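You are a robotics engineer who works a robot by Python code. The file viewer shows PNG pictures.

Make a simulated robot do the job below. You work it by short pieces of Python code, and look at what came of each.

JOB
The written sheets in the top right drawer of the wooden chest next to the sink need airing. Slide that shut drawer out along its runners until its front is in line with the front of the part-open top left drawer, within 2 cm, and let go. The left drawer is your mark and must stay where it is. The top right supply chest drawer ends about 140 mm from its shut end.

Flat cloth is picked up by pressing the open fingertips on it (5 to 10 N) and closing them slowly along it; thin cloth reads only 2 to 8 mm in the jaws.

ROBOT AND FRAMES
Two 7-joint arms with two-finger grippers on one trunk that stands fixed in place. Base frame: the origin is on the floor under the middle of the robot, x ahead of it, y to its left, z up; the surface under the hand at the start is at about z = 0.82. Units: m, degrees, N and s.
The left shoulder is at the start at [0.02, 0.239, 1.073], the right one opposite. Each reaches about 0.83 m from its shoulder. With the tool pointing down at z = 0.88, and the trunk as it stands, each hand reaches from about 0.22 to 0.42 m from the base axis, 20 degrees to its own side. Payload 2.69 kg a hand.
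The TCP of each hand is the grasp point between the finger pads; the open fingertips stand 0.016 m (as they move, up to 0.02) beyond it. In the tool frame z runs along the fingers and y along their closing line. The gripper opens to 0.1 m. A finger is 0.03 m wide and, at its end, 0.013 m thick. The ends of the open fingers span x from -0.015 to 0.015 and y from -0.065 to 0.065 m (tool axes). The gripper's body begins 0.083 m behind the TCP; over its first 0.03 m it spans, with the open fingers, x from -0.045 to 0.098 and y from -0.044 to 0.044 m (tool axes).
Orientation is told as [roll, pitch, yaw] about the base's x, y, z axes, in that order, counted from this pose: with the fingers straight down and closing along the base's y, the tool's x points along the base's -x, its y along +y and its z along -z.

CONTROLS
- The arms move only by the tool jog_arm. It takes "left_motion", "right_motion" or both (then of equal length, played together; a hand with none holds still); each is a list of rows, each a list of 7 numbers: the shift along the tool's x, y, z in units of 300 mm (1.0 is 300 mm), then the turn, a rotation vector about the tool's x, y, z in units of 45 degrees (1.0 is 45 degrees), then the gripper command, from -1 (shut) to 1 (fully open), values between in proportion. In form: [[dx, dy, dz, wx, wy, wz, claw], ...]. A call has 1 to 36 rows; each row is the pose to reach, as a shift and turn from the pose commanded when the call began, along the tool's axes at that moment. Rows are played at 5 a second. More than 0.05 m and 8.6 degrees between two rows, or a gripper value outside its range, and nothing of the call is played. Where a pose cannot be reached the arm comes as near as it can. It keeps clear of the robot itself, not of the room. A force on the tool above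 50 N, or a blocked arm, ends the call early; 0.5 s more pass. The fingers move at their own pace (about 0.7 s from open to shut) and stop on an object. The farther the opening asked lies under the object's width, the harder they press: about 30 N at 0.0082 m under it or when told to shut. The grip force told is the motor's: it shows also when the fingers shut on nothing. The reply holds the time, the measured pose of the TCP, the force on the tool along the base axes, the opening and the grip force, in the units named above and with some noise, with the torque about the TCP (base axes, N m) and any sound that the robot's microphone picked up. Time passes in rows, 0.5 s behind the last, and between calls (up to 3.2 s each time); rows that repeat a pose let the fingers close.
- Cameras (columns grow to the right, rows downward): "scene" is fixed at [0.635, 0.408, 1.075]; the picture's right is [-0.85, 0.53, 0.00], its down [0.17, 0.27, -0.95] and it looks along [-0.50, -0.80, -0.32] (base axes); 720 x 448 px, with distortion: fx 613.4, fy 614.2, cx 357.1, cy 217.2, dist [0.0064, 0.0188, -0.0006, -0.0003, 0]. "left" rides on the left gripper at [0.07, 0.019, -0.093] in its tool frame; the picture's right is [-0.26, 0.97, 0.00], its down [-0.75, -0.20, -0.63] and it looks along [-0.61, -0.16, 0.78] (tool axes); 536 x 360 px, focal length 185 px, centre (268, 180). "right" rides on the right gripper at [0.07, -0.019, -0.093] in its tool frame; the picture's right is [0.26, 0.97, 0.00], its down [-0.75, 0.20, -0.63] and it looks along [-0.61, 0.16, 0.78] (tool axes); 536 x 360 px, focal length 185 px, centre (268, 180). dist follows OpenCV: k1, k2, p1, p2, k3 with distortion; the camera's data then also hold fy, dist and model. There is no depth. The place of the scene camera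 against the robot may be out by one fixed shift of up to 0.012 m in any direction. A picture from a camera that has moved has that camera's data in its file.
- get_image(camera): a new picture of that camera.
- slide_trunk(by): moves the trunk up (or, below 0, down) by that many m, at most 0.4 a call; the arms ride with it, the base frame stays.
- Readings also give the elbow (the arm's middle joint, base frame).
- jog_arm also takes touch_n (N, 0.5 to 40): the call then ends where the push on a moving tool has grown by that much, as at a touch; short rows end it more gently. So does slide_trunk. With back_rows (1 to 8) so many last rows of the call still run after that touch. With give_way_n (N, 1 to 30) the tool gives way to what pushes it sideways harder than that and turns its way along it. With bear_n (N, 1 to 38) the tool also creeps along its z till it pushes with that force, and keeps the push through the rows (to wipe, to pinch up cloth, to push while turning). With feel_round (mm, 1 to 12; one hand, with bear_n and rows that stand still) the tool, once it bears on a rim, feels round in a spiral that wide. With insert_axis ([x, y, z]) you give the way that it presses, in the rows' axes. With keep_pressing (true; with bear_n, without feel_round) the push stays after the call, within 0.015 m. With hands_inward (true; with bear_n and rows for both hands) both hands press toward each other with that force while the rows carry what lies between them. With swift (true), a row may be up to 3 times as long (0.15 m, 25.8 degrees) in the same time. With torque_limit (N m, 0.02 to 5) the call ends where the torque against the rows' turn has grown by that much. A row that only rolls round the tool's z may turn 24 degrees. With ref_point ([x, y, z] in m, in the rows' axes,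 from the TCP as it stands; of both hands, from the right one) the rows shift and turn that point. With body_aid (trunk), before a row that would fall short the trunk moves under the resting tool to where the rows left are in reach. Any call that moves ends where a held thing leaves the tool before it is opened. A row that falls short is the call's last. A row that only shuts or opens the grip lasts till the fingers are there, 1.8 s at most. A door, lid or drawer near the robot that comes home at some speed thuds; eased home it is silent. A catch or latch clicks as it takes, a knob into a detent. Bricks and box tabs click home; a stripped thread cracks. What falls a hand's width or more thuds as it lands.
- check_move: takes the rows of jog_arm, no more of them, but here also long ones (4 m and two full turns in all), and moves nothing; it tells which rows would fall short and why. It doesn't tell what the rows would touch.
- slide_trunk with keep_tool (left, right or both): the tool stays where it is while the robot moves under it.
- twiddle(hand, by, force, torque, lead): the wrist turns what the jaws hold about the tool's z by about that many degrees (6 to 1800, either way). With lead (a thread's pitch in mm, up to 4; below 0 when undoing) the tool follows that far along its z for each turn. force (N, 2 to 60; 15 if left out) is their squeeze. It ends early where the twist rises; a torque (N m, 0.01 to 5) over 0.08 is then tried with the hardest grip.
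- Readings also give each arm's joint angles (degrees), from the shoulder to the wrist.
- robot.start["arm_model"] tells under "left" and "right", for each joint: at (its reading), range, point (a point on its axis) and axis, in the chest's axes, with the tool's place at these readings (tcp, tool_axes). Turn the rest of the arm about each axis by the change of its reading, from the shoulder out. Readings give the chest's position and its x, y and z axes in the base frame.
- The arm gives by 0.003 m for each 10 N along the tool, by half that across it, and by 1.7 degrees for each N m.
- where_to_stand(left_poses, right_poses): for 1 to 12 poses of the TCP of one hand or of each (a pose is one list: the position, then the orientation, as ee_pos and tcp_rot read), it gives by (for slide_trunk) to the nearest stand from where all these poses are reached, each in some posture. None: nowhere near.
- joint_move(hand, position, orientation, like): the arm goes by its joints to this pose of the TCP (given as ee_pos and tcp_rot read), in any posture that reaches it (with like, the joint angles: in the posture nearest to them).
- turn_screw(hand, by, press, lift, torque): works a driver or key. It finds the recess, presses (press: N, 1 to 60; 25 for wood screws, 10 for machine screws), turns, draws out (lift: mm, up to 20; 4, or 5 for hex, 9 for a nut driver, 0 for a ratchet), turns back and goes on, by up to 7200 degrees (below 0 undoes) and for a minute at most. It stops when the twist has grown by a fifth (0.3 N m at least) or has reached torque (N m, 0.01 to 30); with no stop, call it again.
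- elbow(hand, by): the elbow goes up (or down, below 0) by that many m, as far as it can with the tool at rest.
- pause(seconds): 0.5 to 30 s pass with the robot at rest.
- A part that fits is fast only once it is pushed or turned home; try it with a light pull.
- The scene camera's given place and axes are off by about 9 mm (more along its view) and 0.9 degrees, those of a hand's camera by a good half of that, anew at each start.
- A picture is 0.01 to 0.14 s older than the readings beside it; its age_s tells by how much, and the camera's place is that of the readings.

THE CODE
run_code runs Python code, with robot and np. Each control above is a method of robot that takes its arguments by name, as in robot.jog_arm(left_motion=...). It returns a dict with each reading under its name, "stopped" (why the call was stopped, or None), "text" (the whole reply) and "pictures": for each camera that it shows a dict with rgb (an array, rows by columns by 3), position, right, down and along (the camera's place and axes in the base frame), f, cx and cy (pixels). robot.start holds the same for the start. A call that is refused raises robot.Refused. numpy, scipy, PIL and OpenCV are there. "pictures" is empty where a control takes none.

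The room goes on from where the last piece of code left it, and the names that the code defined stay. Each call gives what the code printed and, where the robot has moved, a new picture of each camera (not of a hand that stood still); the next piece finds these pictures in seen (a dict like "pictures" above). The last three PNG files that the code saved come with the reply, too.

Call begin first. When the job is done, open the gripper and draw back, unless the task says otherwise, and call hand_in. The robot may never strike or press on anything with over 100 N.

Request:
begin()

```text
The code runs in /workdir/runs/start0.
t: 0.0
left_ee_pos: [0.428, -0.0475, 0.8727]
left_tcp_rot: [0.0, 0.1, 0.1]
left_ft_force: [0.7, 0.4, -1.2]
left_wrist_torque: [-0.01, -0.01, 0.0]
left_grip_width: 0.0998
left_grip_force: 0.0
left_joint angles: [109.4, 3.2, 68.9, 89.3, 109.8, 71.3, -100.7]
left_elbow: [0.3275, 0.2303, 1.1666]
right_ee_pos: [0.2852, -0.4381, 0.9286]
right_tcp_rot: [0.2, -0.1, -0.1]
right_ft_force: [-0.6, 0.8, -0.6]
right_wrist_torque: [0.01, -0.05, 0.0]
right_grip_width: 0.1001
right_grip_force: 0.0
right_joint angles: [171.1, 18.5, -33.8, 128.2, -16.7, -34.3, -23.0]
right_elbow: [0.0924, -0.3563, 1.3648]
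trunk travel left (down, up): [-0.3, 0.39]
chest position: [0.0181, 0.0003, 1.0735]
chest axes: [[0.9999, 0.0001, -0.0172], [-0.0001, 1.0, 0.0001], [0.0172, -0.0001, 0.9999]]
at 0 s; pictures: scene, right, left
```

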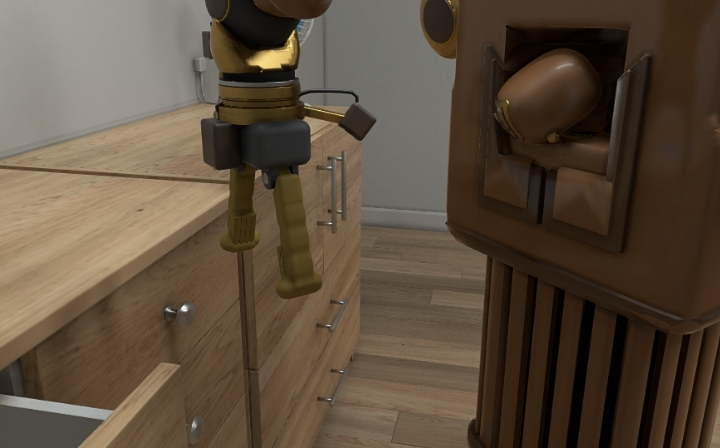

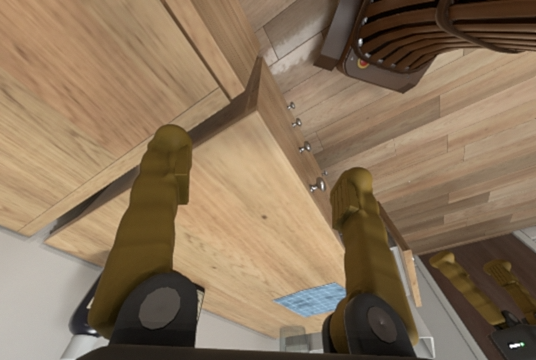

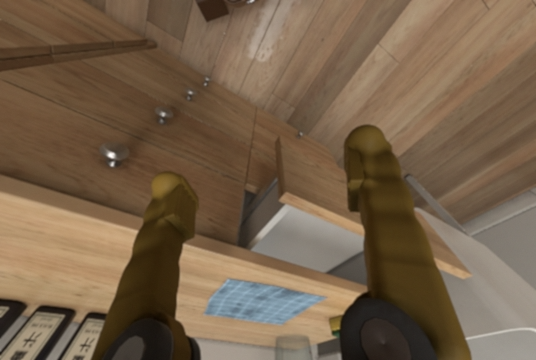

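```python
import numpy as np, cv2
from PIL import Image
print(robot.start.keys())
for k,p in robot.start['pictures'].items():
    print(k,{a:(b if a!='rgb' else b.shape) for a,b in p.items()})
    Image.fromarray(p['rgb']).resize((p['rgb'].shape[1]*2,p['rgb'].shape[0]*2),Image.LANCZOS).save(f'start_{k}.png')
print(robot.start['arm_model'])
```

```text
dict_keys(['stopped', 'text', 't', 'left_ee_pos', 'left_tcp_rot', 'left_ft_force', 'left_wrist_torque', 'left_grip_width', 'left_grip_force', 'left_joint angles', 'left_elbow', 'right_ee_pos', 'right_tcp_rot', 'right_ft_force', 'right_wrist_torque', 'right_grip_width', 'right_grip_force', 'right_joint angles', 'right_elbow', 'trunk travel left (down, up)', 'chest position', 'chest axes', 'pictures', 'arm_model'])
scene {'position': array([0.635, 0.408, 1.075]), 'right': array([-0.848 ,  0.5301,  0.    ]), 'down': array([ 0.1687,  0.2698, -0.948 ]), 'along': array([-0.5025, -0.8039, -0.3182]), 'f': 613.4, 'cx': 357.1, 'cy': 217.2, 'fy': 614.2, 'dist': array([ 0.0064,  0.0188, -0.0006, -0.0003,  0.    ]), 'model': 'radial', 'age_s': 0.036, 'rgb': (448, 720, 3)}
right {'position': array([ 0.2173, -0.4569,  1.0219]), 'right': array([-0.2583,  0.966 ,  0.0014]), 'down': array([0.7502, 0.1997, 0.6303]), 'along': array([ 0.6086,  0.1639, -0.7763]), 'f': 185.0, 'cx': 268.0, 'cy': 180.0, 'age_s': 0.034, 'rgb': (360, 536, 3)}
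left {'position': array([ 0.3589, -0.0266,  0.9664]), 'right': array([ 2.596e-01,  9.657e-01, -6.000e-04]), 'down': array([ 0.7514, -0.2016,  0.6281]), 'along': array([ 0.6065, -0.1635, -0.7781]), 'f': 185.0, 'cx': 268.0, 'cy': 180.0, 'age_s': 0.036, 'rgb': (360, 536, 3)}
{'left': {'at': [109.36, 3.23, 68.95, 89.28, 109.76, 71.34, -100.69], 'range': [[-66.0, 170.0], [-23.0, 147.0], [-147.0, 147.0], [2.0, 144.0], [-164.0, 164.0], [-115.0, 115.0], [-172.0, 172.0]], 'point': [[0.0015, 0.1699, 0.0004], [0.0015, 0.2389, 0.0004], [0.092, 0.2443, 0.034], [0.3084, 0.2295, 0.1029], [0.3538, 0.1428, 0.0834], [0.3914, -0.0456, 0.0198], [0.3932, -0.0456, -0.0351]], 'axis': [[0.0, -1.0, 0.0001], [-0.3477, 0.0001, 0.9376], [-0.9361, -0.0563, -0.3471], [0.3055, 0.3586, -0.8821], [-0.1859, 0.931, 0.3141], [0.9822, 0.1852, 0.0323], [-0.0329, 0.0, 0.9995]], 'slides': [False, False, False, False, False, False, False], 'tcp': [0.3981, -0.0456, -0.185], 'tool_axes': [[-0.9995, 0.0003, -0.0329], [0.0003, 1.0, 0.0], [0.0329, 0.0, -0.9995]]}, 'right': {'at': [171.06, 18.52, -33.83, 128.2, -16.67, -34.27, -23.04], 'range': [[-66.0, 170.0], [-23.0, 147.0], [-147.0, 147.0], [2.0, 144.0], [-164.0, 164.0], [-115.0, 115.0], [-172.0, 172.0]], 'point': [[0.0015, -0.1697, 0.0005], [0.0015, -0.2387, 0.0005], [0.0142, -0.2694, 0.0913], [0.0674, -0.3567, 0.2947], [0.137, -0.3946, 0.2342], [0.2476, -0.4388, 0.0705], [0.2495, -0.4387, 0.0156]], 'axis': [[0.0, -1.0, 0.0001], [0.9904, 0.0, -0.1383], [0.1311, -0.3175, 0.9391], [0.5879, 0.7877, 0.1842], [0.5462, -0.2186, -0.8086], [-0.392, -0.9198, -0.0161], [0.0346, 0.0028, -0.9994]], 'slides': [False, False, False, False, False, False, False], 'tcp': [0.2547, -0.4382, -0.1343], 'tool_axes': [[-0.9994, 0.0011, -0.0346], [0.001, 1.0, 0.0029], [0.0346, 0.0028, -0.9994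]]}}
at 0 s; pictures: start_scene.png, start_right.png, start_left.png
```

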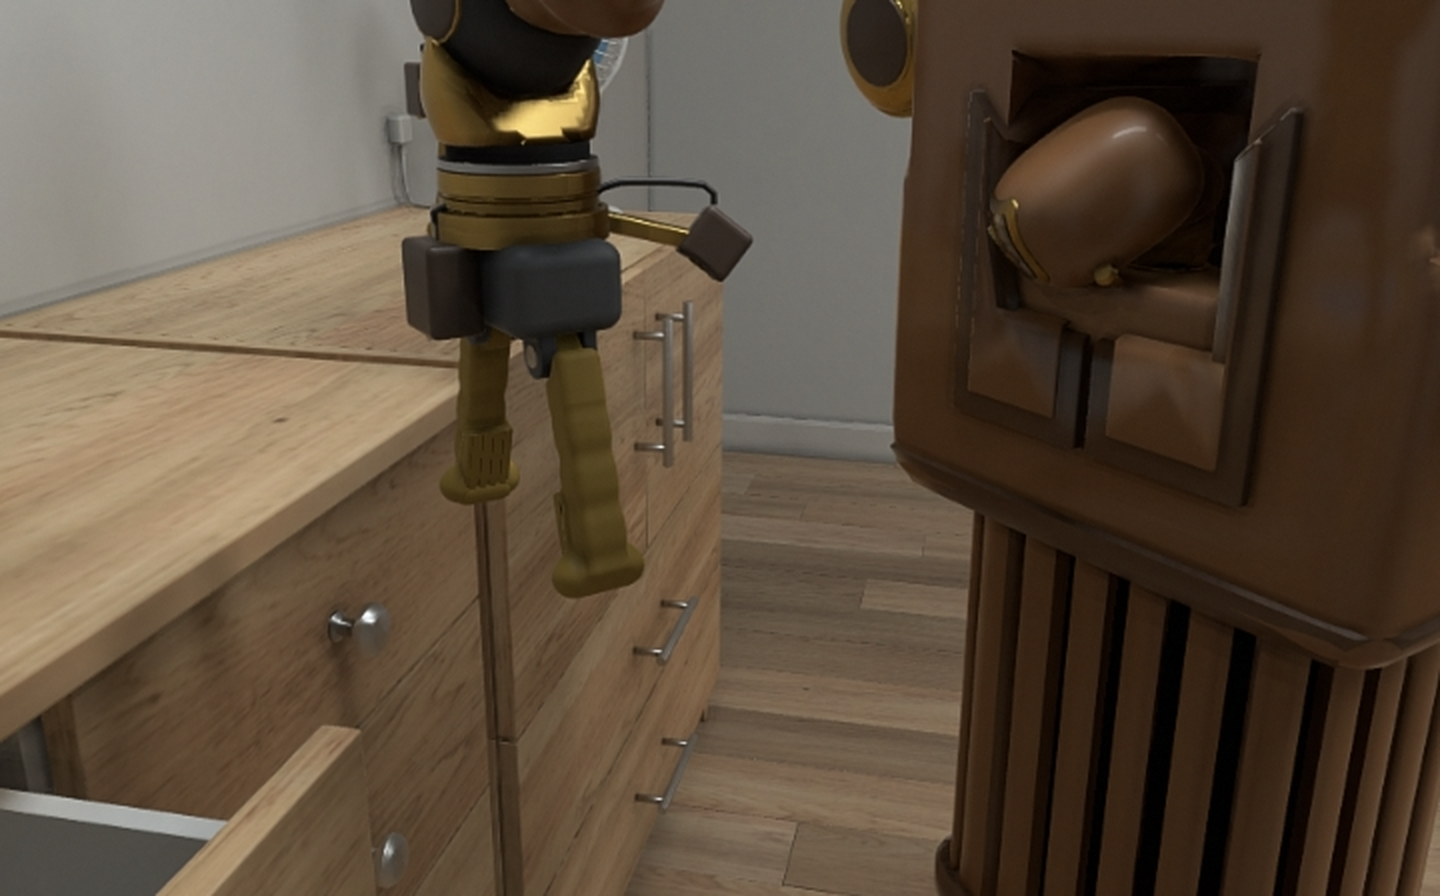

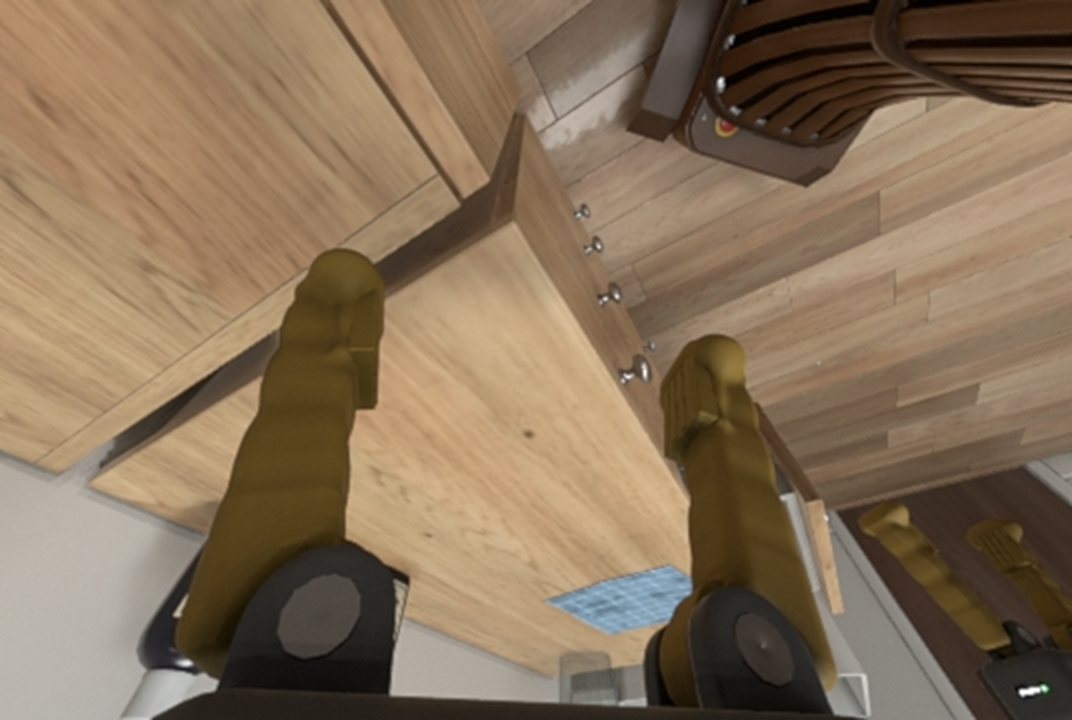

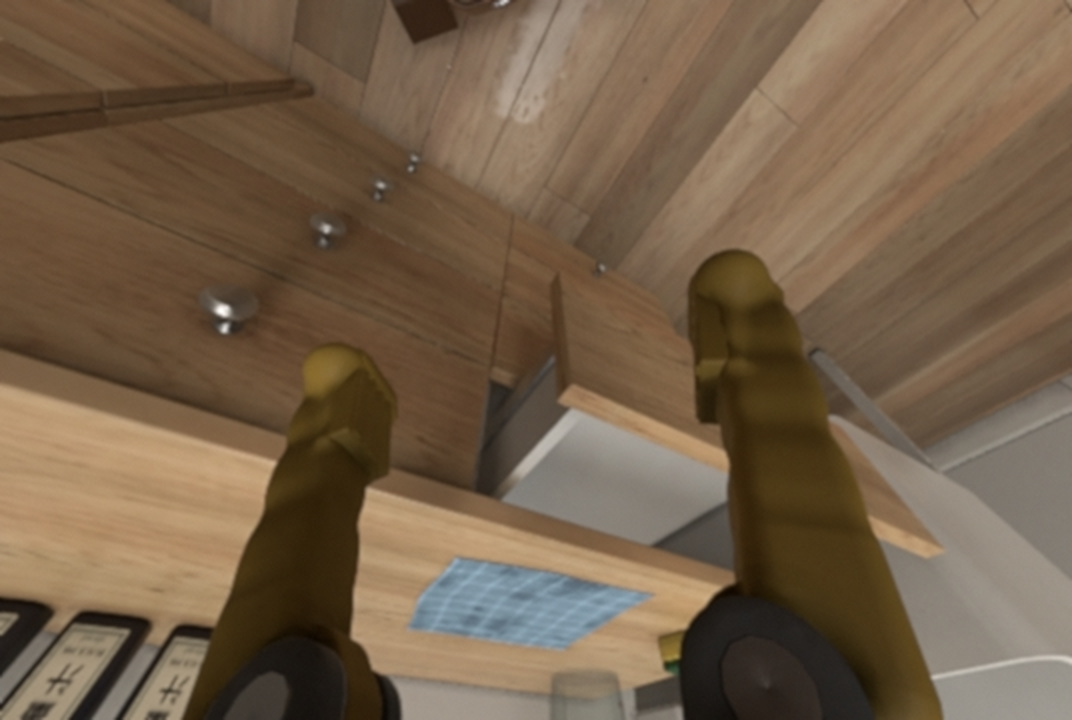

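```python
from scipy.spatial.transform import Rotation as Rot
def ray(p,u,v):
    if 'dist' in p:
        K=np.array([[p['f'],0,p['cx']],[0,p.get('fy',p['f']),p['cy']],[0,0,1]])
        x,y=cv2.undistortPoints(np.array([[[u,v]]],float),K,np.array(p['dist']))[0,0]
    else:
        x,y=(u-p['cx'])/p['f'],(v-p['cy'])/p['f']
    d=np.array(p['along'])+x*np.array(p['right'])+y*np.array(p['down'])
    return np.array(p['position']),d/np.linalg.norm(d)
def proj(p,X):
    d=np.array(X)-p['position']
    z=d@p['along']
    return np.array([p['cx']+p['f']*(d@p['right'])/z, p['cy']+p.get('fy',p['f'])*(d@p['down'])/z])
def tri(obs):
    A=np.zeros((3,3));b=np.zeros(3);R=[]
    for p,u,v in obs:
        o,d=ray(p,u,v);M=np.eye(3)-np.outer(d,d);A+=M;b+=M@o;R.append((o,d))
    X=np.linalg.solve(A,b)
    return X,[round(float(np.linalg.norm(np.cross(X-o,d))),4) for o,d in R]
def onz(p,u,v,z):
    o,d=ray(p,u,v);return o+d*(z-o[2])/d[2]
np.set_printoptions(precision=4,suppress=True)
P0=robot.start['pictures'];S,L,Rr=P0['scene'],P0['left'],P0['right']
print('knob',tri([(S,186,313),(L,114,151),(Rr,321,184)]))
print('knob2',tri([(S,196,429),(L,164,113),(Rr,307,146)]))
print('knob3',tri([(L,190,93),(Rr,298,122)]))
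print('left drawer top right front corner',tri([(S,180,366),(L,287,193)]))
print('left drawer top right back corner',tri([(S,162,363),(L,280,201)]))
print('left drawer far corner',tri([(Rr,422,305),(L,471,275)]))
for z in (0.80,0.82,0.84):
    print(z,'top edge L',onz(L,0,190,z),onz(L,140,229,z),onz(L,350,293,z))
    print(z,'top edge R',onz(Rr,256,111,z),onz(Rr,343,250,z),onz(Rr,45,243,z))
    print(z,'top edge S',onz(S,0,347,z),onz(S,228,194,z))
```

```text
knob (array([ 0.4409, -0.2855,  0.7196]), [0.0109, 0.0066, 0.0072])
knob2 (array([ 0.4429, -0.2863,  0.5479]), [0.0104, 0.0068, 0.0068])
knob3 (array([ 0.4369, -0.2868,  0.3791]), [0.0007, 0.0007])
left drawer top right front corner (array([ 0.5227, -0.0463,  0.7938]), [0.0022, 0.0022])
left drawer top right back corner (array([ 0.5343, -0.0582,  0.7941]), [0.0023, 0.0023])
left drawer far corner (array([0.7886, 0.2409, 0.8066]), [0.0059, 0.0059])
0.8 top edge L [ 0.4196 -0.3788  0.8   ] [ 0.5293 -0.2675  0.8   ] [0.8566 0.033  0.8   ]
0.8 top edge R [ 0.2931 -0.451   0.8   ] [ 0.5427 -0.1962  0.8   ] [ 0.6803 -0.8242  0.8   ]
0.8 top edge S [ 0.6478 -0.1519  0.8   ] [ 0.3132 -0.4932  0.8   ]
0.82 top edge L [ 0.4123 -0.3365  0.82  ] [ 0.5088 -0.2386  0.82  ] [0.7968 0.0258 0.82  ]
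0.82 top edge R [ 0.2863 -0.4516  0.82  ] [ 0.5133 -0.2197  0.82  ] [ 0.6386 -0.7911  0.82  ]
0.82 top edge S [ 0.6468 -0.1112  0.82  ] [ 0.3366 -0.4277  0.82  ]
0.84 top edge L [ 0.405  -0.2942  0.84  ] [ 0.4883 -0.2096  0.84  ] [0.7369 0.0187 0.84  ]
0.84 top edge R [ 0.2794 -0.4521  0.84  ] [ 0.484  -0.2432  0.84  ] [ 0.5968 -0.758   0.84  ]
0.84 top edge S [ 0.6459 -0.0705  0.84  ] [ 0.36   -0.3621  0.84  ]
at 0 s; pictures: none, as the robot has not moved
```

```python
R0=np.diag([-1.,1,-1])
def Rof(rpy): return Rot.from_euler('xyz',rpy,degrees=True).as_matrix()@R0
def rpyof(R): return Rot.from_matrix(R@R0.T).as_euler('xyz',degrees=True)
state={'last':robot.start}
cmd={h:(np.array(robot.start[h+'_ee_pos']),Rof(robot.start[h+'_tcp_rot'])) for h in('left','right')}
def rows_to(h,pos,R,claw,step=0.03,astep=6,start=None,nmin=1,nmax=None):
    p0,Ra=start if start is not None else cmd[h]
    d=Ra.T@(np.array(pos)-p0); w=Rot.from_matrix(Ra.T@R).as_rotvec(degrees=True)
    n=int(max(nmin,np.ceil(np.linalg.norm(d)/step),np.ceil(np.linalg.norm(w)/astep)))
    if nmax: n=min(n,nmax)
    return [[float(x) for x in list(d*(i/n)/0.3)+list(w*(i/n)/45)+[claw]] for i in range(1,n+1)]
ang=np.radians(46)
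t=np.array([np.cos(ang),np.sin(ang),0]); n=np.array([-np.sin(ang),np.cos(ang),0])
K=np.array([0.44,-0.286,0.72])
for h in('left','right'):
    for a in (0,20,35,50,65):
        rpy=[0,-(90-a),-44]
        poses=[list(map(float,K+n*s))+rpy for s in (0.0,0.07,0.14,0.19)]
        try:
            r=robot.where_to_stand(**{h+'_poses':poses})
            print(h,a,r['text'])
        except Exception as e: print(h,a,'err',e)
```

```text
left 0 by: None
left 20 by: None
left 35 by: None
left 50 by: None
left 65 by: None
right 0 by: 0.0
right 20 by: 0.0
right 35 by: 0.0
right 50 by: 0.0
right 65 by: 0.0
at 0 s; pictures: scene
```

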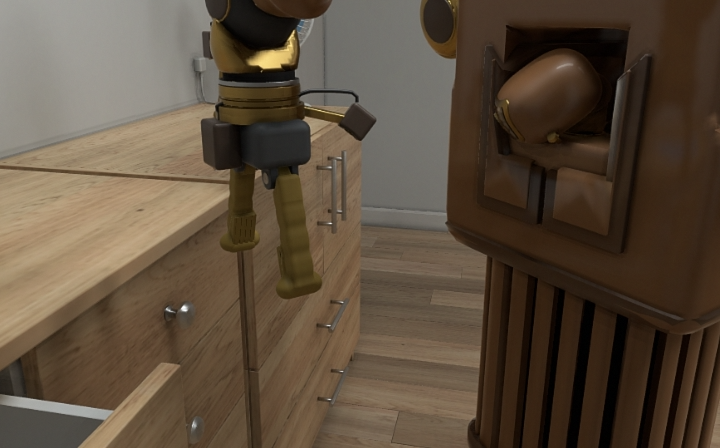

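```python
def chk(h,pos,rpy,start=None):
    rows=rows_to(h,pos,Rof(rpy),1.0,start=start,nmax=36)
    r=robot.check_move(**{h+'_motion':rows}); print(h,pos,rpy,len(rows),r['text']); return r
chk('left',[0.45,0.05,0.95],[0,0,-20])
chk('left',[0.45,0.05,0.95],[0,0,-44])
chk('left',[0.43,-0.0475,0.97],[0,0,0])
chk('right',[0.30,-0.20,0.93],[0,0,-44])
chk('right',[0.30,-0.20,0.90],[0,-40,-44])
chk('right',[0.36,-0.21,0.75],[0,-45,-44])
```

```text
left [0.45, 0.05, 0.95] [0, 0, -20] 5 every row is in reach
left [0.45, 0.05, 0.95] [0, 0, -44] 8 every row is in reach
left [0.43, -0.0475, 0.97] [0, 0, 0] 4 every row is in reach
right [0.3, -0.2, 0.93] [0, 0, -44] 8 every row is in reach
right [0.3, -0.2, 0.9] [0, -40, -44] 10 right hand would fall short: row 4, 5, 6, 7, 8, 9, 10 (row 4: joint 1, 4 at its end (1 is at the shoulder); short by 0.012 m and 3.0 degrees; the last pose is in reach with the trunk moved by 0.1 m; with body_aid the robot looks for a place from which the rows are in reach)
right [0.36, -0.21, 0.75] [0, -45, -44] 11 right hand would fall short: row 6, 7, 8 (row 6: joint 4 at its end (1 is at the shoulder); short by 0.027 m and 6.0 degrees; another posture of the arm reaches the last pose; with body_aid the robot looks for a place from which the rows are in reach)
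at 0 s; pictures: scene
```

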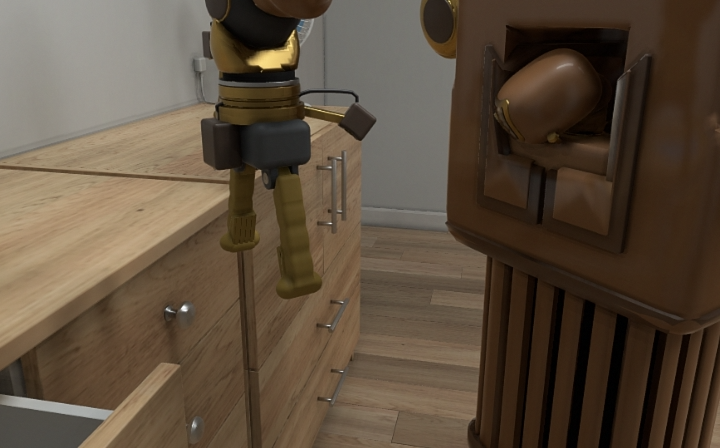

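```python
views=[]
def brief(r,h):
    print('stopped',r['stopped'],'| pos',r[h+'_ee_pos'],'rot',r[h+'_tcp_rot'],'F',r[h+'_ft_force'],'T',r[h+'_wrist_torque'],'w',r[h+'_grip_width'],'gf',r[h+'_grip_force'],'\n  q',r[h+'_joint angles'],'elbow',r[h+'_elbow'],'chest',r['chest position'])
def move(h,pos,rpy,claw=1.0,step=0.025,astep=5,hold=0,**kw):
    R=Rof(rpy)
    rows=rows_to(h,pos,R,claw,step,astep); rows+= [rows[-1]]*hold
    r=robot.jog_arm(**{h+'_motion':rows},**kw)
    if r['stopped'] is None: cmd[h]=(np.array(pos,float),R)
    else: cmd[h]=(np.array(r[h+'_ee_pos']),Rof(r[h+'_tcp_rot']))
    state['last']=r; brief(r,h)
    return r
def save(p,name,s=2,box=None):
    im=Image.fromarray(p['rgb'])
    if box: im=im.crop(box)
    im.resize((im.size[0]*s,im.size[1]*s),Image.BICUBIC).save(name+'.png')
r=move('left',[0.43,0.02,0.95],[0,0,-40],hold=1)
print(r['text'])
L1=robot.get_image(camera='left')['pictures']['left']; save(L1,'L1')
S1=robot.get_image(camera='scene')['pictures']['scene']
```

```text
stopped None | pos [0.4271, 0.0228, 0.9516] rot [-0.1, 0.1, -40.1] F [-0.4, 0.1, 0.0] T [-0.01, 0.0, -0.02] w 0.0998 gf 0.1 
  q [114.0, 16.8, 76.8, 97.6, 111.3, 81.3, -143.4] elbow [0.3116, 0.3034, 1.1963] chest [0.0181, 0.0004, 1.0735]
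t: 3.1
left_ee_pos: [0.4271, 0.0228, 0.9516]
left_tcp_rot: [-0.1, 0.1, -40.1]
left_ft_force: [-0.4, 0.1, 0.0]
left_wrist_torque: [-0.01, 0.0, -0.02]
left_grip_width: 0.0998
left_grip_force: 0.1
left_joint angles: [114.0, 16.8, 76.8, 97.6, 111.3, 81.3, -143.4]
left_elbow: [0.3116, 0.3034, 1.1963]
right_ee_pos: [0.2872, -0.438, 0.928]
right_tcp_rot: [0.2, -0.1, -0.1]
right_ft_force: [-0.4, -0.1, -0.4]
right_wrist_torque: [-0.01, -0.03, -0.02]
right_grip_width: 0.1001
right_grip_force: 0.1
right_joint angles: [170.9, 18.5, -33.7, 128.4, -16.6, -34.1, -22.9]
right_elbow: [0.0897, -0.3597, 1.3663]
left joints allow a turn about the tool's z of: [30.0, -350.0]
trunk travel left (down, up): [-0.3, 0.39]
chest position: [0.0181, 0.0004, 1.0735]
chest axes: [[0.9999, 0.0001, -0.0172], [-0.0001, 1.0, 0.0], [0.0172, 0.0, 0.9999]]
at 3 s; pictures: scene, left, L1.png
```

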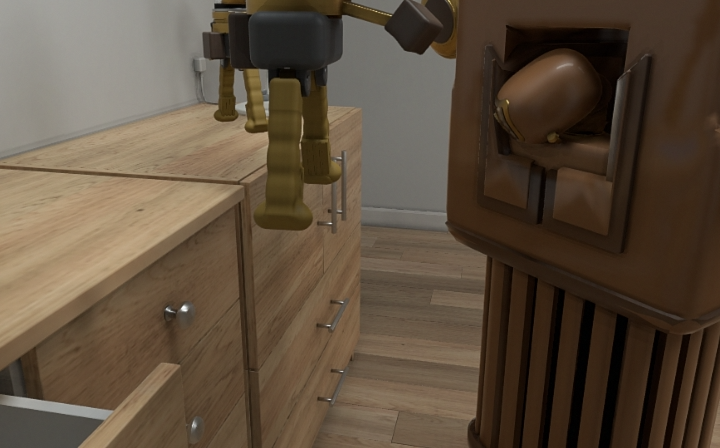

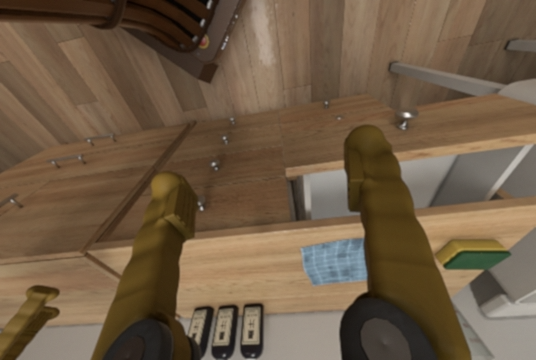

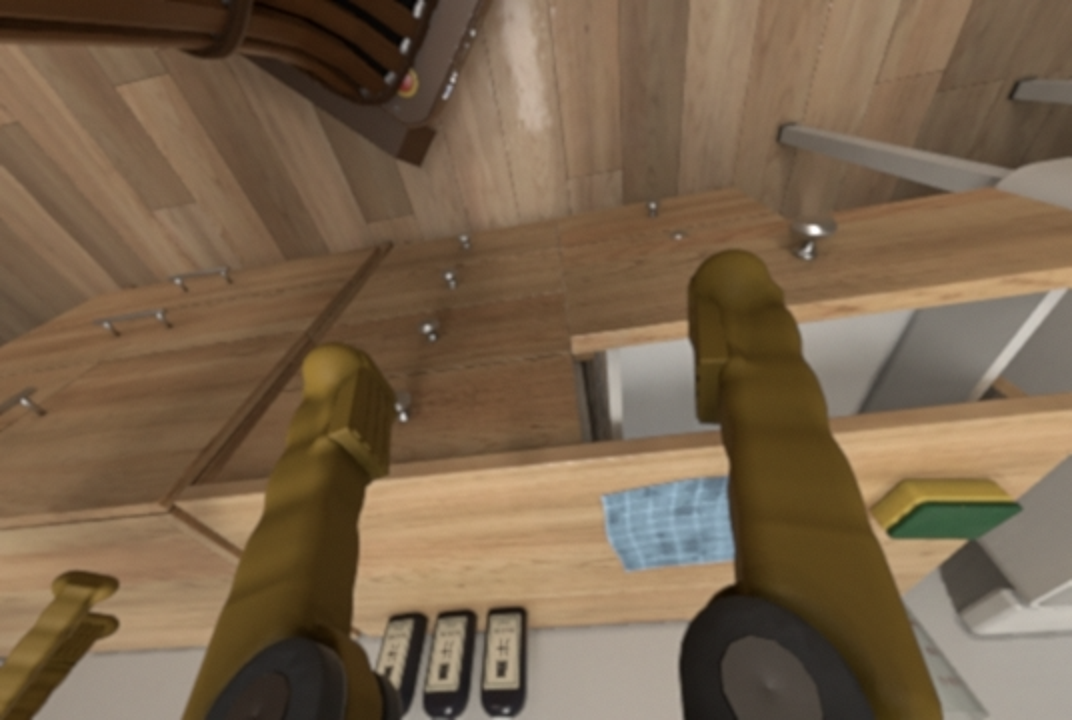

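```python
print('corner',tri([(S,180,366),(L,287,193),(L1,286,168.5)]))
print('corner back',tri([(S,162,363),(L,280,201),(L1,286.5,177)]))
print('knob2',tri([(L,164,113),(Rr,307,146),(L1,215,164)]))
print('top corner',tri([(S1,244,186),(Rr,256,111),(L1,87,251)]))
z=0.794
for uv in [(286,168.5),(340,162),(410,150.5),(530,134)]: print(onz(L1,*uv,z))
for uv in [(287,193),(360,224),(471,275)]: print(onz(L,*uv,z))
for uv in [(87,251),(200,238),(300,229),(430,214),(530,204)]: print('top',onz(L1,*uv,0.82))
AM=robot.start['arm_model']
def fk(h,q,chest=None):
    m=AM[h]; Rc=np.eye(3); pc=np.zeros(3); pts=[]
    for i in range(7):
        ax=np.array(m['axis'][i]);ax/=np.linalg.norm(ax);pt=np.array(m['point'][i])
        pts.append(Rc@pt+pc)
        Ri=Rot.from_rotvec(ax*np.radians(q[i]-m['at'][i])).as_matrix()
        pc=Rc@(pt-Ri@pt)+pc; Rc=Rc@Ri
    p=Rc@np.array(m['tcp'])+pc; Rt=Rc@np.array(m['tool_axes']).T
    C=np.array(robot.start['chest axes']).T; c=np.array(robot.start['chest position']) if chest is None else np.array(chest)
    return C@p+c, C@Rt, [C@x+c for x in pts]
p,R_,pts=fk('left',r['left_joint angles']);print(p,rpyof(R_),pts[3])
from scipy.optimize import least_squares
def ik(h,pos,R,q0,chest=None,w=1e-5):
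    rg=np.array(AM[h]['range'])
    def f(q):
        p,Rt,_=fk(h,q,chest)
        return np.r_[p-pos,0.2*Rot.from_matrix(Rt@R.T).as_rotvec(),w*(q-q0)]
    s=least_squares(f,np.clip(q0,rg[:,0]+1.1,rg[:,1]-1.1),bounds=(rg[:,0]+1,rg[:,1]-1),max_nfev=60)
    return s.x,np.linalg.norm(s.fun[:6])
q0=np.array(r['right_joint angles'])
for dz in (0,0.1):
  ch=np.array(robot.start['chest position'])+[0,0,dz]
  for a in (35,50,60):
    q=q0.copy()
    for s in (0,0.07,0.14,0.19):
        q,e=ik('right',K+n*s,Rof([0,-(90-a),-44]),q,ch)
        _,_,pts=fk('right',q,ch)
        print(dz,a,s,q.round(0),round(e,4),'elbow',pts[3].round(2),'wrist',pts[5].round(2))
```

```text
corner (array([ 0.5195, -0.0474,  0.7924]), [0.0048, 0.0028, 0.0059])
corner back (array([ 0.5311, -0.0599,  0.7927]), [0.0046, 0.0033, 0.0058])
knob2 (array([ 0.4357, -0.2844,  0.5562]), [0.0006, 0.001, 0.0009])
top corner (array([ 0.2865, -0.4547,  0.8231]), [0.0137, 0.0034, 0.0121])
[ 0.5121 -0.0456  0.794 ]
[0.5755 0.0145 0.794 ]
[0.6476 0.0908 0.794 ]
[0.7637 0.2053 0.794 ]
[ 0.52  -0.045  0.794]
[0.6095 0.0471 0.794 ]
[0.8415 0.2729 0.794 ]
top [ 0.2715 -0.4721  0.82  ]
top [ 0.4625 -0.2759  0.82  ]
top [ 0.6138 -0.1321  0.82  ]
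top [0.7793 0.039  0.82  ]
top [0.895  0.1523 0.82  ]
[0.4111 0.0228 0.9597] [  0.4808  -0.8211 -40.0181] [0.3118 0.3048 1.1967]
0 35 0 [107. -22.  -3. 114.  55.  51.  15.] 0.0 elbow [ 0.31 -0.12  1.13] wrist [ 0.32 -0.17  0.84]
0 35 0.07 [107. -22.   9. 120.  61.  63.  14.] 0.0 elbow [ 0.31 -0.11  1.13] wrist [ 0.27 -0.12  0.84]
0 35 0.14 [104. -22.  20. 123.  67.  76.  13.] 0.0 elbow [ 0.31 -0.11  1.12] wrist [ 0.22 -0.07  0.84]
0 35 0.19 [100. -22.  28. 123.  71.  85.  14.] 0.0 elbow [ 0.31 -0.1   1.1 ] wrist [ 0.18 -0.04  0.84]
0 50 0 [113. -21.  -7. 115.  44.  30.  19.] 0.0 elbow [ 0.31 -0.13  1.17] wrist [ 0.35 -0.19  0.88]
0 50 0.07 [115. -22.   5. 122.  53.  40.  16.] 0.0 elbow [ 0.3  -0.12  1.17] wrist [ 0.29 -0.15  0.88]
0 50 0.14 [114. -22.  17. 127.  62.  52.  14.] 0.0 elbow [ 0.3  -0.11  1.17] wrist [ 0.24 -0.1   0.88]
0 50 0.19 [112. -22.  26. 128.  67.  61.  14.] 0.0 elbow [ 0.3  -0.11  1.16] wrist [ 0.21 -0.06  0.88]
0 60 0 [116. -16.  -8. 114.  37.  18.  20.] 0.0 elbow [ 0.31 -0.15  1.18] wrist [ 0.37 -0.21  0.9 ]
0 60 0.07 [119. -22.   0. 122.  43.  25.  22.] 0.0 elbow [ 0.3  -0.12  1.19] wrist [ 0.32 -0.17  0.9 ]
0 60 0.14 [120. -22.  13. 128.  56.  36.  17.] 0.0 elbow [ 0.29 -0.11  1.2 ] wrist [ 0.27 -0.12  0.9 ]
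0 60 0.19 [118. -22.  23. 130.  63.  45.  15.] 0.0 elbow [ 0.29 -0.11  1.19] wrist [ 0.23 -0.08  0.9 ]
0.1 35 0 [ 88. -19.  -6.  97.  56.  54.  13.] 0.0 elbow [ 0.32 -0.14  1.13] wrist [ 0.32 -0.17  0.84]
0.1 35 0.07 [ 88. -22.   2. 102.  59.  64.  13.] 0.0 elbow [ 0.32 -0.12  1.13] wrist [ 0.27 -0.12  0.84]
0.1 35 0.14 [ 85. -22.  12. 105.  62.  76.  13.] 0.0 elbow [ 0.31 -0.11  1.12] wrist [ 0.22 -0.07  0.84]
0.1 35 0.19 [ 81. -22.  19. 105.  63.  85.  12.] 0.0 elbow [ 0.31 -0.11  1.1 ] wrist [ 0.18 -0.04  0.84]
0.1 50 0 [ 95. -16.  -7. 100.  47.  36.  15.] 0.0 elbow [ 0.33 -0.15  1.17] wrist [ 0.35 -0.19  0.88]
0.1 50 0.07 [ 96. -22.  -1. 107.  52.  44.  18.] 0.0 elbow [ 0.32 -0.12  1.17] wrist [ 0.29 -0.15  0.88]
0.1 50 0.14 [ 94. -22.  10. 112.  57.  56.  16.] 0.0 elbow [ 0.32 -0.11  1.17] wrist [ 0.24 -0.1   0.88]
0.1 50 0.19 [ 91. -22.  17. 113.  61.  65.  14.] 0.0 elbow [ 0.32 -0.11  1.15] wrist [ 0.21 -0.06  0.88]
0.1 60 0 [ 98. -13.  -8. 100.  40.  24.  17.] 0.0 elbow [ 0.34 -0.17  1.19] wrist [ 0.37 -0.21  0.9 ]
0.1 60 0.07 [ 99. -19.  -2. 108.  44.  31.  21.] 0.0 elbow [ 0.33 -0.13  1.19] wrist [ 0.32 -0.17  0.9 ]
0.1 60 0.14 [ 99. -22.   7. 114.  51.  41.  19.] 0.0 elbow [ 0.32 -0.11  1.19] wrist [ 0.27 -0.12  0.9 ]
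0.1 60 0.19 [ 97. -22.  15. 116.  56.  50.  17.] 0.0 elbow [ 0.32 -0.11  1.18] wrist [ 0.23 -0.08  0.9 ]
at 3 s; pictures: none, as the robot has not moved
```

```python
ang=np.radians(45)
t=np.array([np.cos(ang),np.sin(ang),0]); n=np.array([-np.sin(ang),np.cos(ang),0])
r=robot.slide_trunk(by=0.1); brief(r,'left'); brief(r,'right')
def sync(r):
    for h in('left','right'): cmd[h]=(np.array(r[h+'_ee_pos']),Rof(r[h+'_tcp_rot']))
sync(r)
r=move('left',[0.45,0.10,1.03],[0,0,-35],hold=1)
sync(r)
chk('right',[0.34,-0.19,0.93],[0,-20,-45])
chk('right',[0.34,-0.19,0.90],[0,0,-45])
chk('right',[0.36,-0.21,0.90],[0,-20,-45])
```

```text
stopped None | pos [0.4282, 0.0221, 1.0506] rot [-0.2, 0.1, -40.0] F [0.2, 0.5, 0.4] T [-0.01, -0.02, 0.0] w 0.0998 gf 0.0 
  q [114.3, 16.8, 76.4, 98.0, 111.5, 80.9, -143.2] elbow [0.3138, 0.305, 1.2953] chest [0.0196, 0.0012, 1.1724]
stopped None | pos [0.2874, -0.4369, 1.029] rot [0.3, -0.2, -0.1] F [0.1, 1.0, -0.2] T [0.02, -0.02, 0.04] w 0.1001 gf 0.1 
  q [171.2, 18.6, -33.8, 128.6, -16.9, -34.0, -22.7] elbow [0.0909, -0.3587, 1.4673] chest [0.0196, 0.0012, 1.1724]
stopped None | pos [0.451, 0.1012, 1.0296] rot [0.2, 0.2, -35.3] F [-0.5, -0.6, -0.5] T [0.01, -0.03, 0.01] w 0.0998 gf 0.0 
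  q [113.2, 28.0, 72.6, 101.6, 108.0, 80.1, -146.2] elbow [0.2979, 0.3669, 1.2833] chest [0.0195, 0.0014, 1.1724]
right [0.34, -0.19, 0.93] [0, -20, -45] 10 every row is in reach
right [0.34, -0.19, 0.9] [0, 0, -45] 10 every row is in reach
right [0.36, -0.21, 0.9] [0, -20, -45] 10 every row is in reach
at 7 s; pictures: scene, right, left
```

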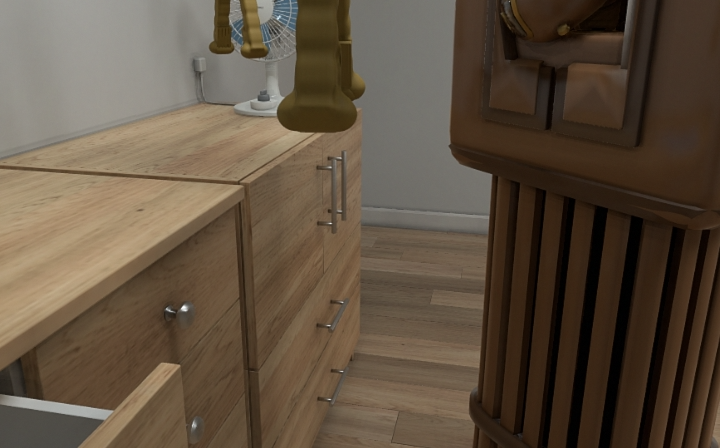

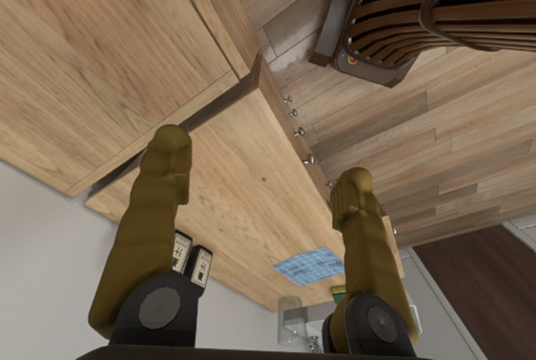

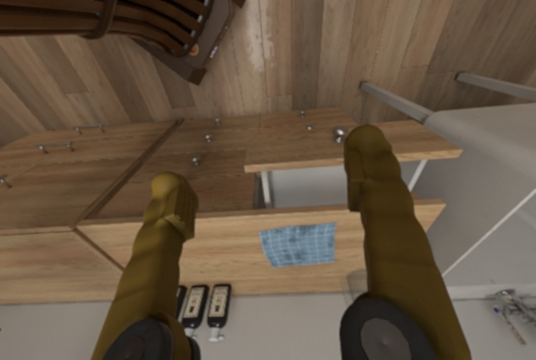

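```python
L2=seen['left']; R2=seen['right']; S2=seen['scene']
r=move('right',[0.36,-0.21,0.90],[0,-20,-45],hold=1)
R3=robot.get_image(camera='right')['pictures']['right']; save(R3,'R3')
chk('right',list(K+n*0.08+[0,0,0.03]),[0,-50,-45])
```

```text
stopped None | pos [0.3587, -0.2102, 0.9001] rot [-0.4, -19.8, -45.0] F [-0.5, 0.9, -0.7] T [0.02, -0.03, -0.02] w 0.1001 gf 0.1 
  q [138.0, -4.7, 15.0, 135.1, 72.0, 25.3, -13.7] elbow [0.2569, -0.2043, 1.3938] chest [0.0198, 0.0004, 1.1724]
right [np.float64(0.38343145750507623), np.float64(-0.22943145750507615), np.float64(0.75)] [0, -50, -45] 6 every row is in reach
at 11 s; pictures: scene, right, R3.png
```

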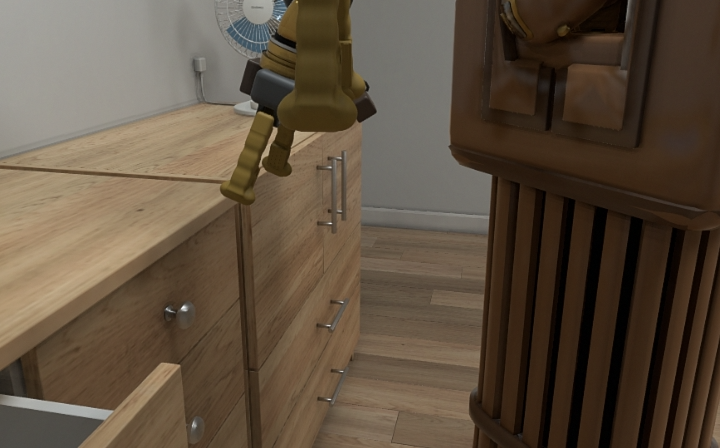

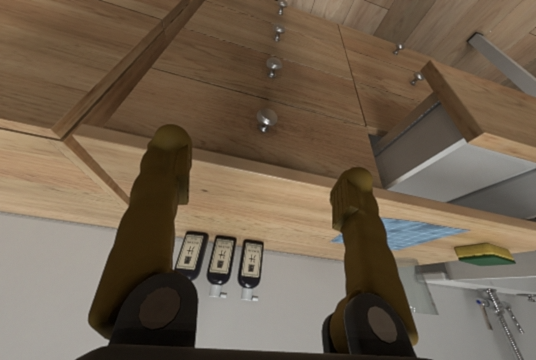

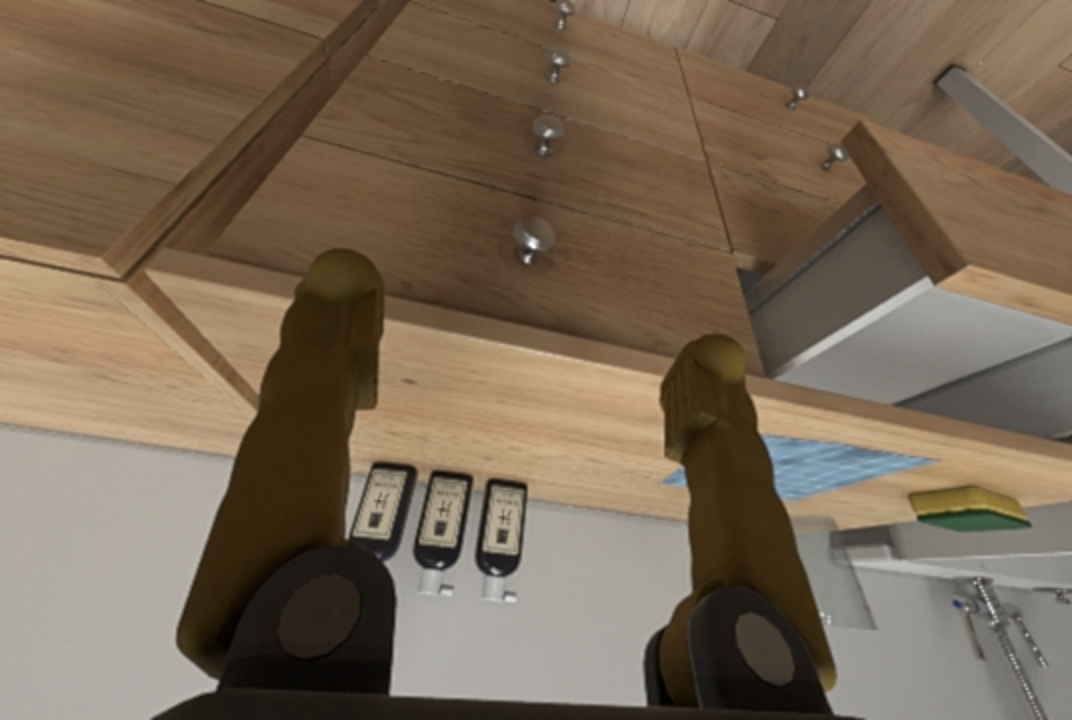

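```python
print('knob',tri([(Rr,321,184),(R3,267,117.5),(L,114,151),(R2,310,159)]))
r=move('right',K+n*0.09+[0,0,0.03],[0,-50,-45],hold=1)
R4=robot.get_image(camera='right')['pictures']['right']; save(R4,'R4')
S4=robot.get_image(camera='scene')['pictures']['scene']; save(S4,'S4',3,(0,150,420,448))
```

```text
knob (array([ 0.4349, -0.2819,  0.7226]), [0.0011, 0.0047, 0.0036, 0.0019])
stopped None | pos [0.3757, -0.224, 0.7489] rot [-0.4, -50.2, -44.8] F [1.1, 0.2, -0.7] T [-0.04, -0.02, 0.01] w 0.1001 gf 0.1 
  q [93.5, -12.0, 14.9, 113.1, 55.4, 73.4, 10.2] elbow [0.3357, -0.1641, 1.165] chest [0.0202, 0.0004, 1.1737]
at 13 s; pictures: scene, right, R4.png, S4.png
```

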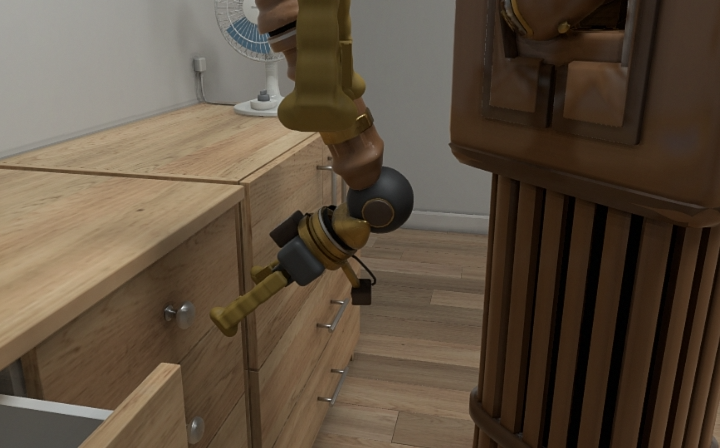

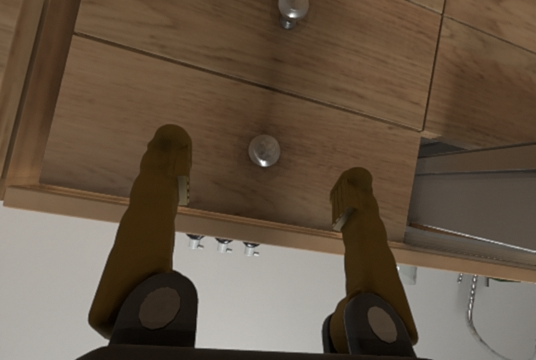

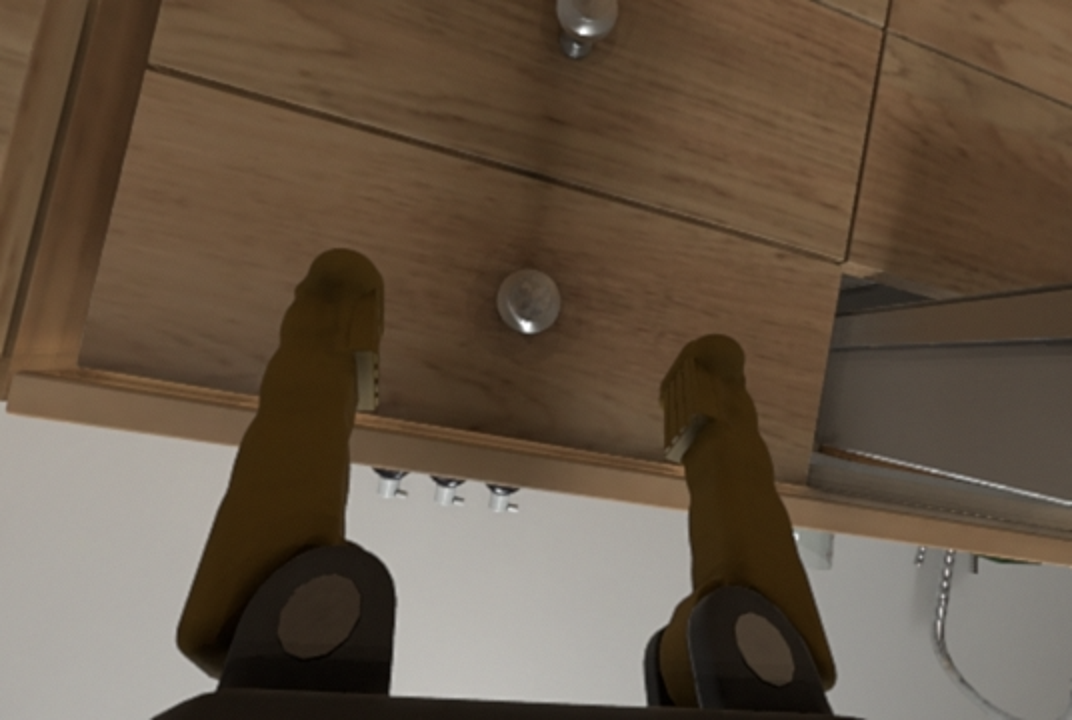

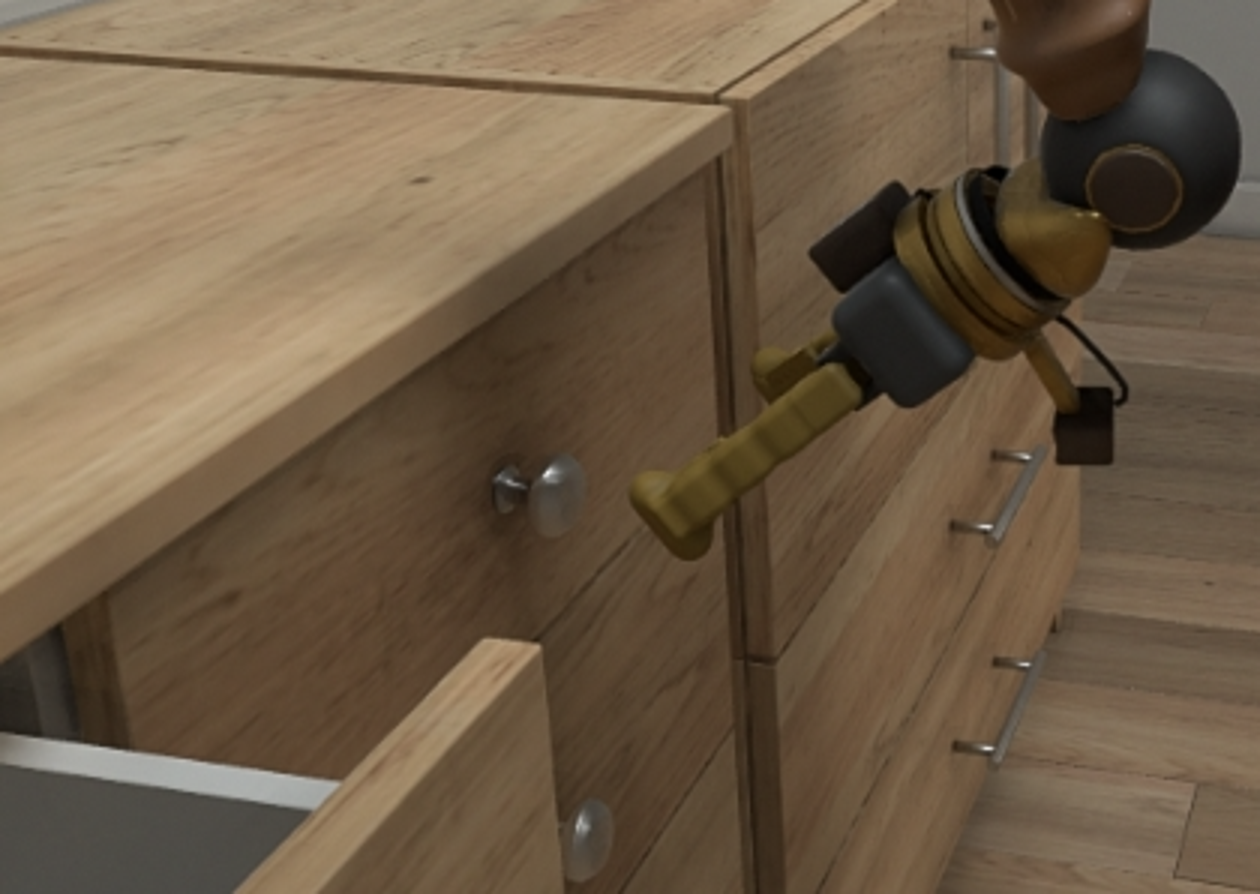

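```python
def nt(X): return np.array([X@n,X@t,X[2]])
for name,obs in dict(
 knob=[(Rr,321,184),(R3,267,117.5),(R2,310,159),(R4,264.3,150.5)],
 knob34=[(R3,267,117.5),(R4,264.3,150.5)],
 faceBL=[(R3,367,126),(R4,421,131.5)],
 faceBR=[(R3,152,68),(R4,74,33)],
 knob2=[(R3,274,63.5),(R4,293.5,6)],
 topcorner=[(R3,72,135),(R4,3,206),(Rr,256,111)],
 Lcorner=[(R3,483,132.5),(L,287,193),(L1,286,168.5),(L2,245,165)],
 LcornerL=[(L,287,193),(L1,286,168.5),(L2,245,165)],
 faceBL_L=[(L,247,183),(L1,285,176)],
 ).items():
    X,e=tri(obs); print(name,X,'ntz',nt(X),e)
X,_=tri([(R3,267,117.5),(R4,264.3,150.5)])
d=(X-R4['position'])@R4['along']; print('diam',32*d/185)
tp=np.array(r['right_ee_pos']);Rt=Rof(r['right_tcp_rot'])
for loc in ([0,0,0],[0,0.05,0],[0,-0.05,0],[0,0.0565,0.016],[0,-0.0565,0.016]): print(loc,proj(R4,tp+Rt@loc))
print('tcp ntz',nt(tp))
print(proj(S4,tp),proj(S4,tp+Rt@[0,0.0565,0.01]),proj(S4,X))
```

```text
knob [ 0.4383 -0.28    0.7168] ntz [-0.5079  0.1119  0.7168] [0.0013, 0.0012, 0.0013, 0.0003]
knob34 [ 0.4394 -0.2806  0.7165] ntz [-0.5091  0.1123  0.7165] [0.0006, 0.0006]
faceBL [ 0.6114 -0.1414  0.6334] ntz [-0.5323  0.3324  0.6334] [0.002, 0.002]
faceBR [ 0.3024 -0.4497  0.6386] ntz [-0.5319 -0.1042  0.6386] [0.002, 0.002]
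knob2 [ 0.4351 -0.2788  0.5537] ntz [-0.5048  0.1105  0.5537] [0.0001, 0.0001]
topcorner [ 0.2848 -0.4516  0.8226] ntz [-0.5207 -0.1179  0.8226] [0.0012, 0.0017, 0.0005]
Lcorner [ 0.5104 -0.0434  0.7981] ntz [-0.3916  0.3303  0.7981] [0.0033, 0.0043, 0.0005, 0.0007]
LcornerL [ 0.5095 -0.0424  0.8018] ntz [-0.3903  0.3303  0.8018] [0.0029, 0.0013, 0.0017]
faceBL_L [ 0.5938 -0.1366  0.6592] ntz [-0.5165  0.3234  0.6592] [0.0008, 0.0008]
diam 0.03537710979929847
[0, 0, 0] [266.5562 177.9527]
[0, 0.05, 0] [337.0165 192.4671]
[0, -0.05, 0] [185.7073 161.2983]
[0, 0.0565, 0.016] [338.6382 179.65  ]
[0, -0.0565, 0.016] [183.7846 145.7636]
tcp ntz [-0.4241  0.1073  0.7489]
[261.9346 295.729 ] [237.3671 321.7939] [197.5936 314.2772]
at 13 s; pictures: none, as the robot has not moved
```

```python
def W(nn,tt,z): return n*nn+t*tt+np.array([0,0,z])
RPY=[0,-50,-45]
r=move('right',W(-0.468,0.112,0.722),RPY,claw=0.4,step=0.015,hold=2)
print(nt(np.array(r['right_ee_pos'])))
R5=robot.get_image(camera='right')['pictures']['right']; save(R5,'R5',4,(150,80,400,260))
S5=robot.get_image(camera='scene')['pictures']['scene']; save(S5,'S5',4,(100,200,400,400))
```

```text
stopped None | pos [0.4098, -0.2531, 0.721] rot [-0.5, -50.2, -44.7] F [0.9, -0.7, 0.4] T [0.0, 0.0, -0.01] w 0.0699 gf 0.0 
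  q [90.5, -8.5, 10.4, 105.5, 51.4, 68.1, 6.9] elbow [0.3364, -0.1839, 1.1516] chest [0.0203, 0.0003, 1.1737]
[-0.4687  0.1108  0.721 ]
at 14 s; pictures: scene, right, R5.png, S5.png
```

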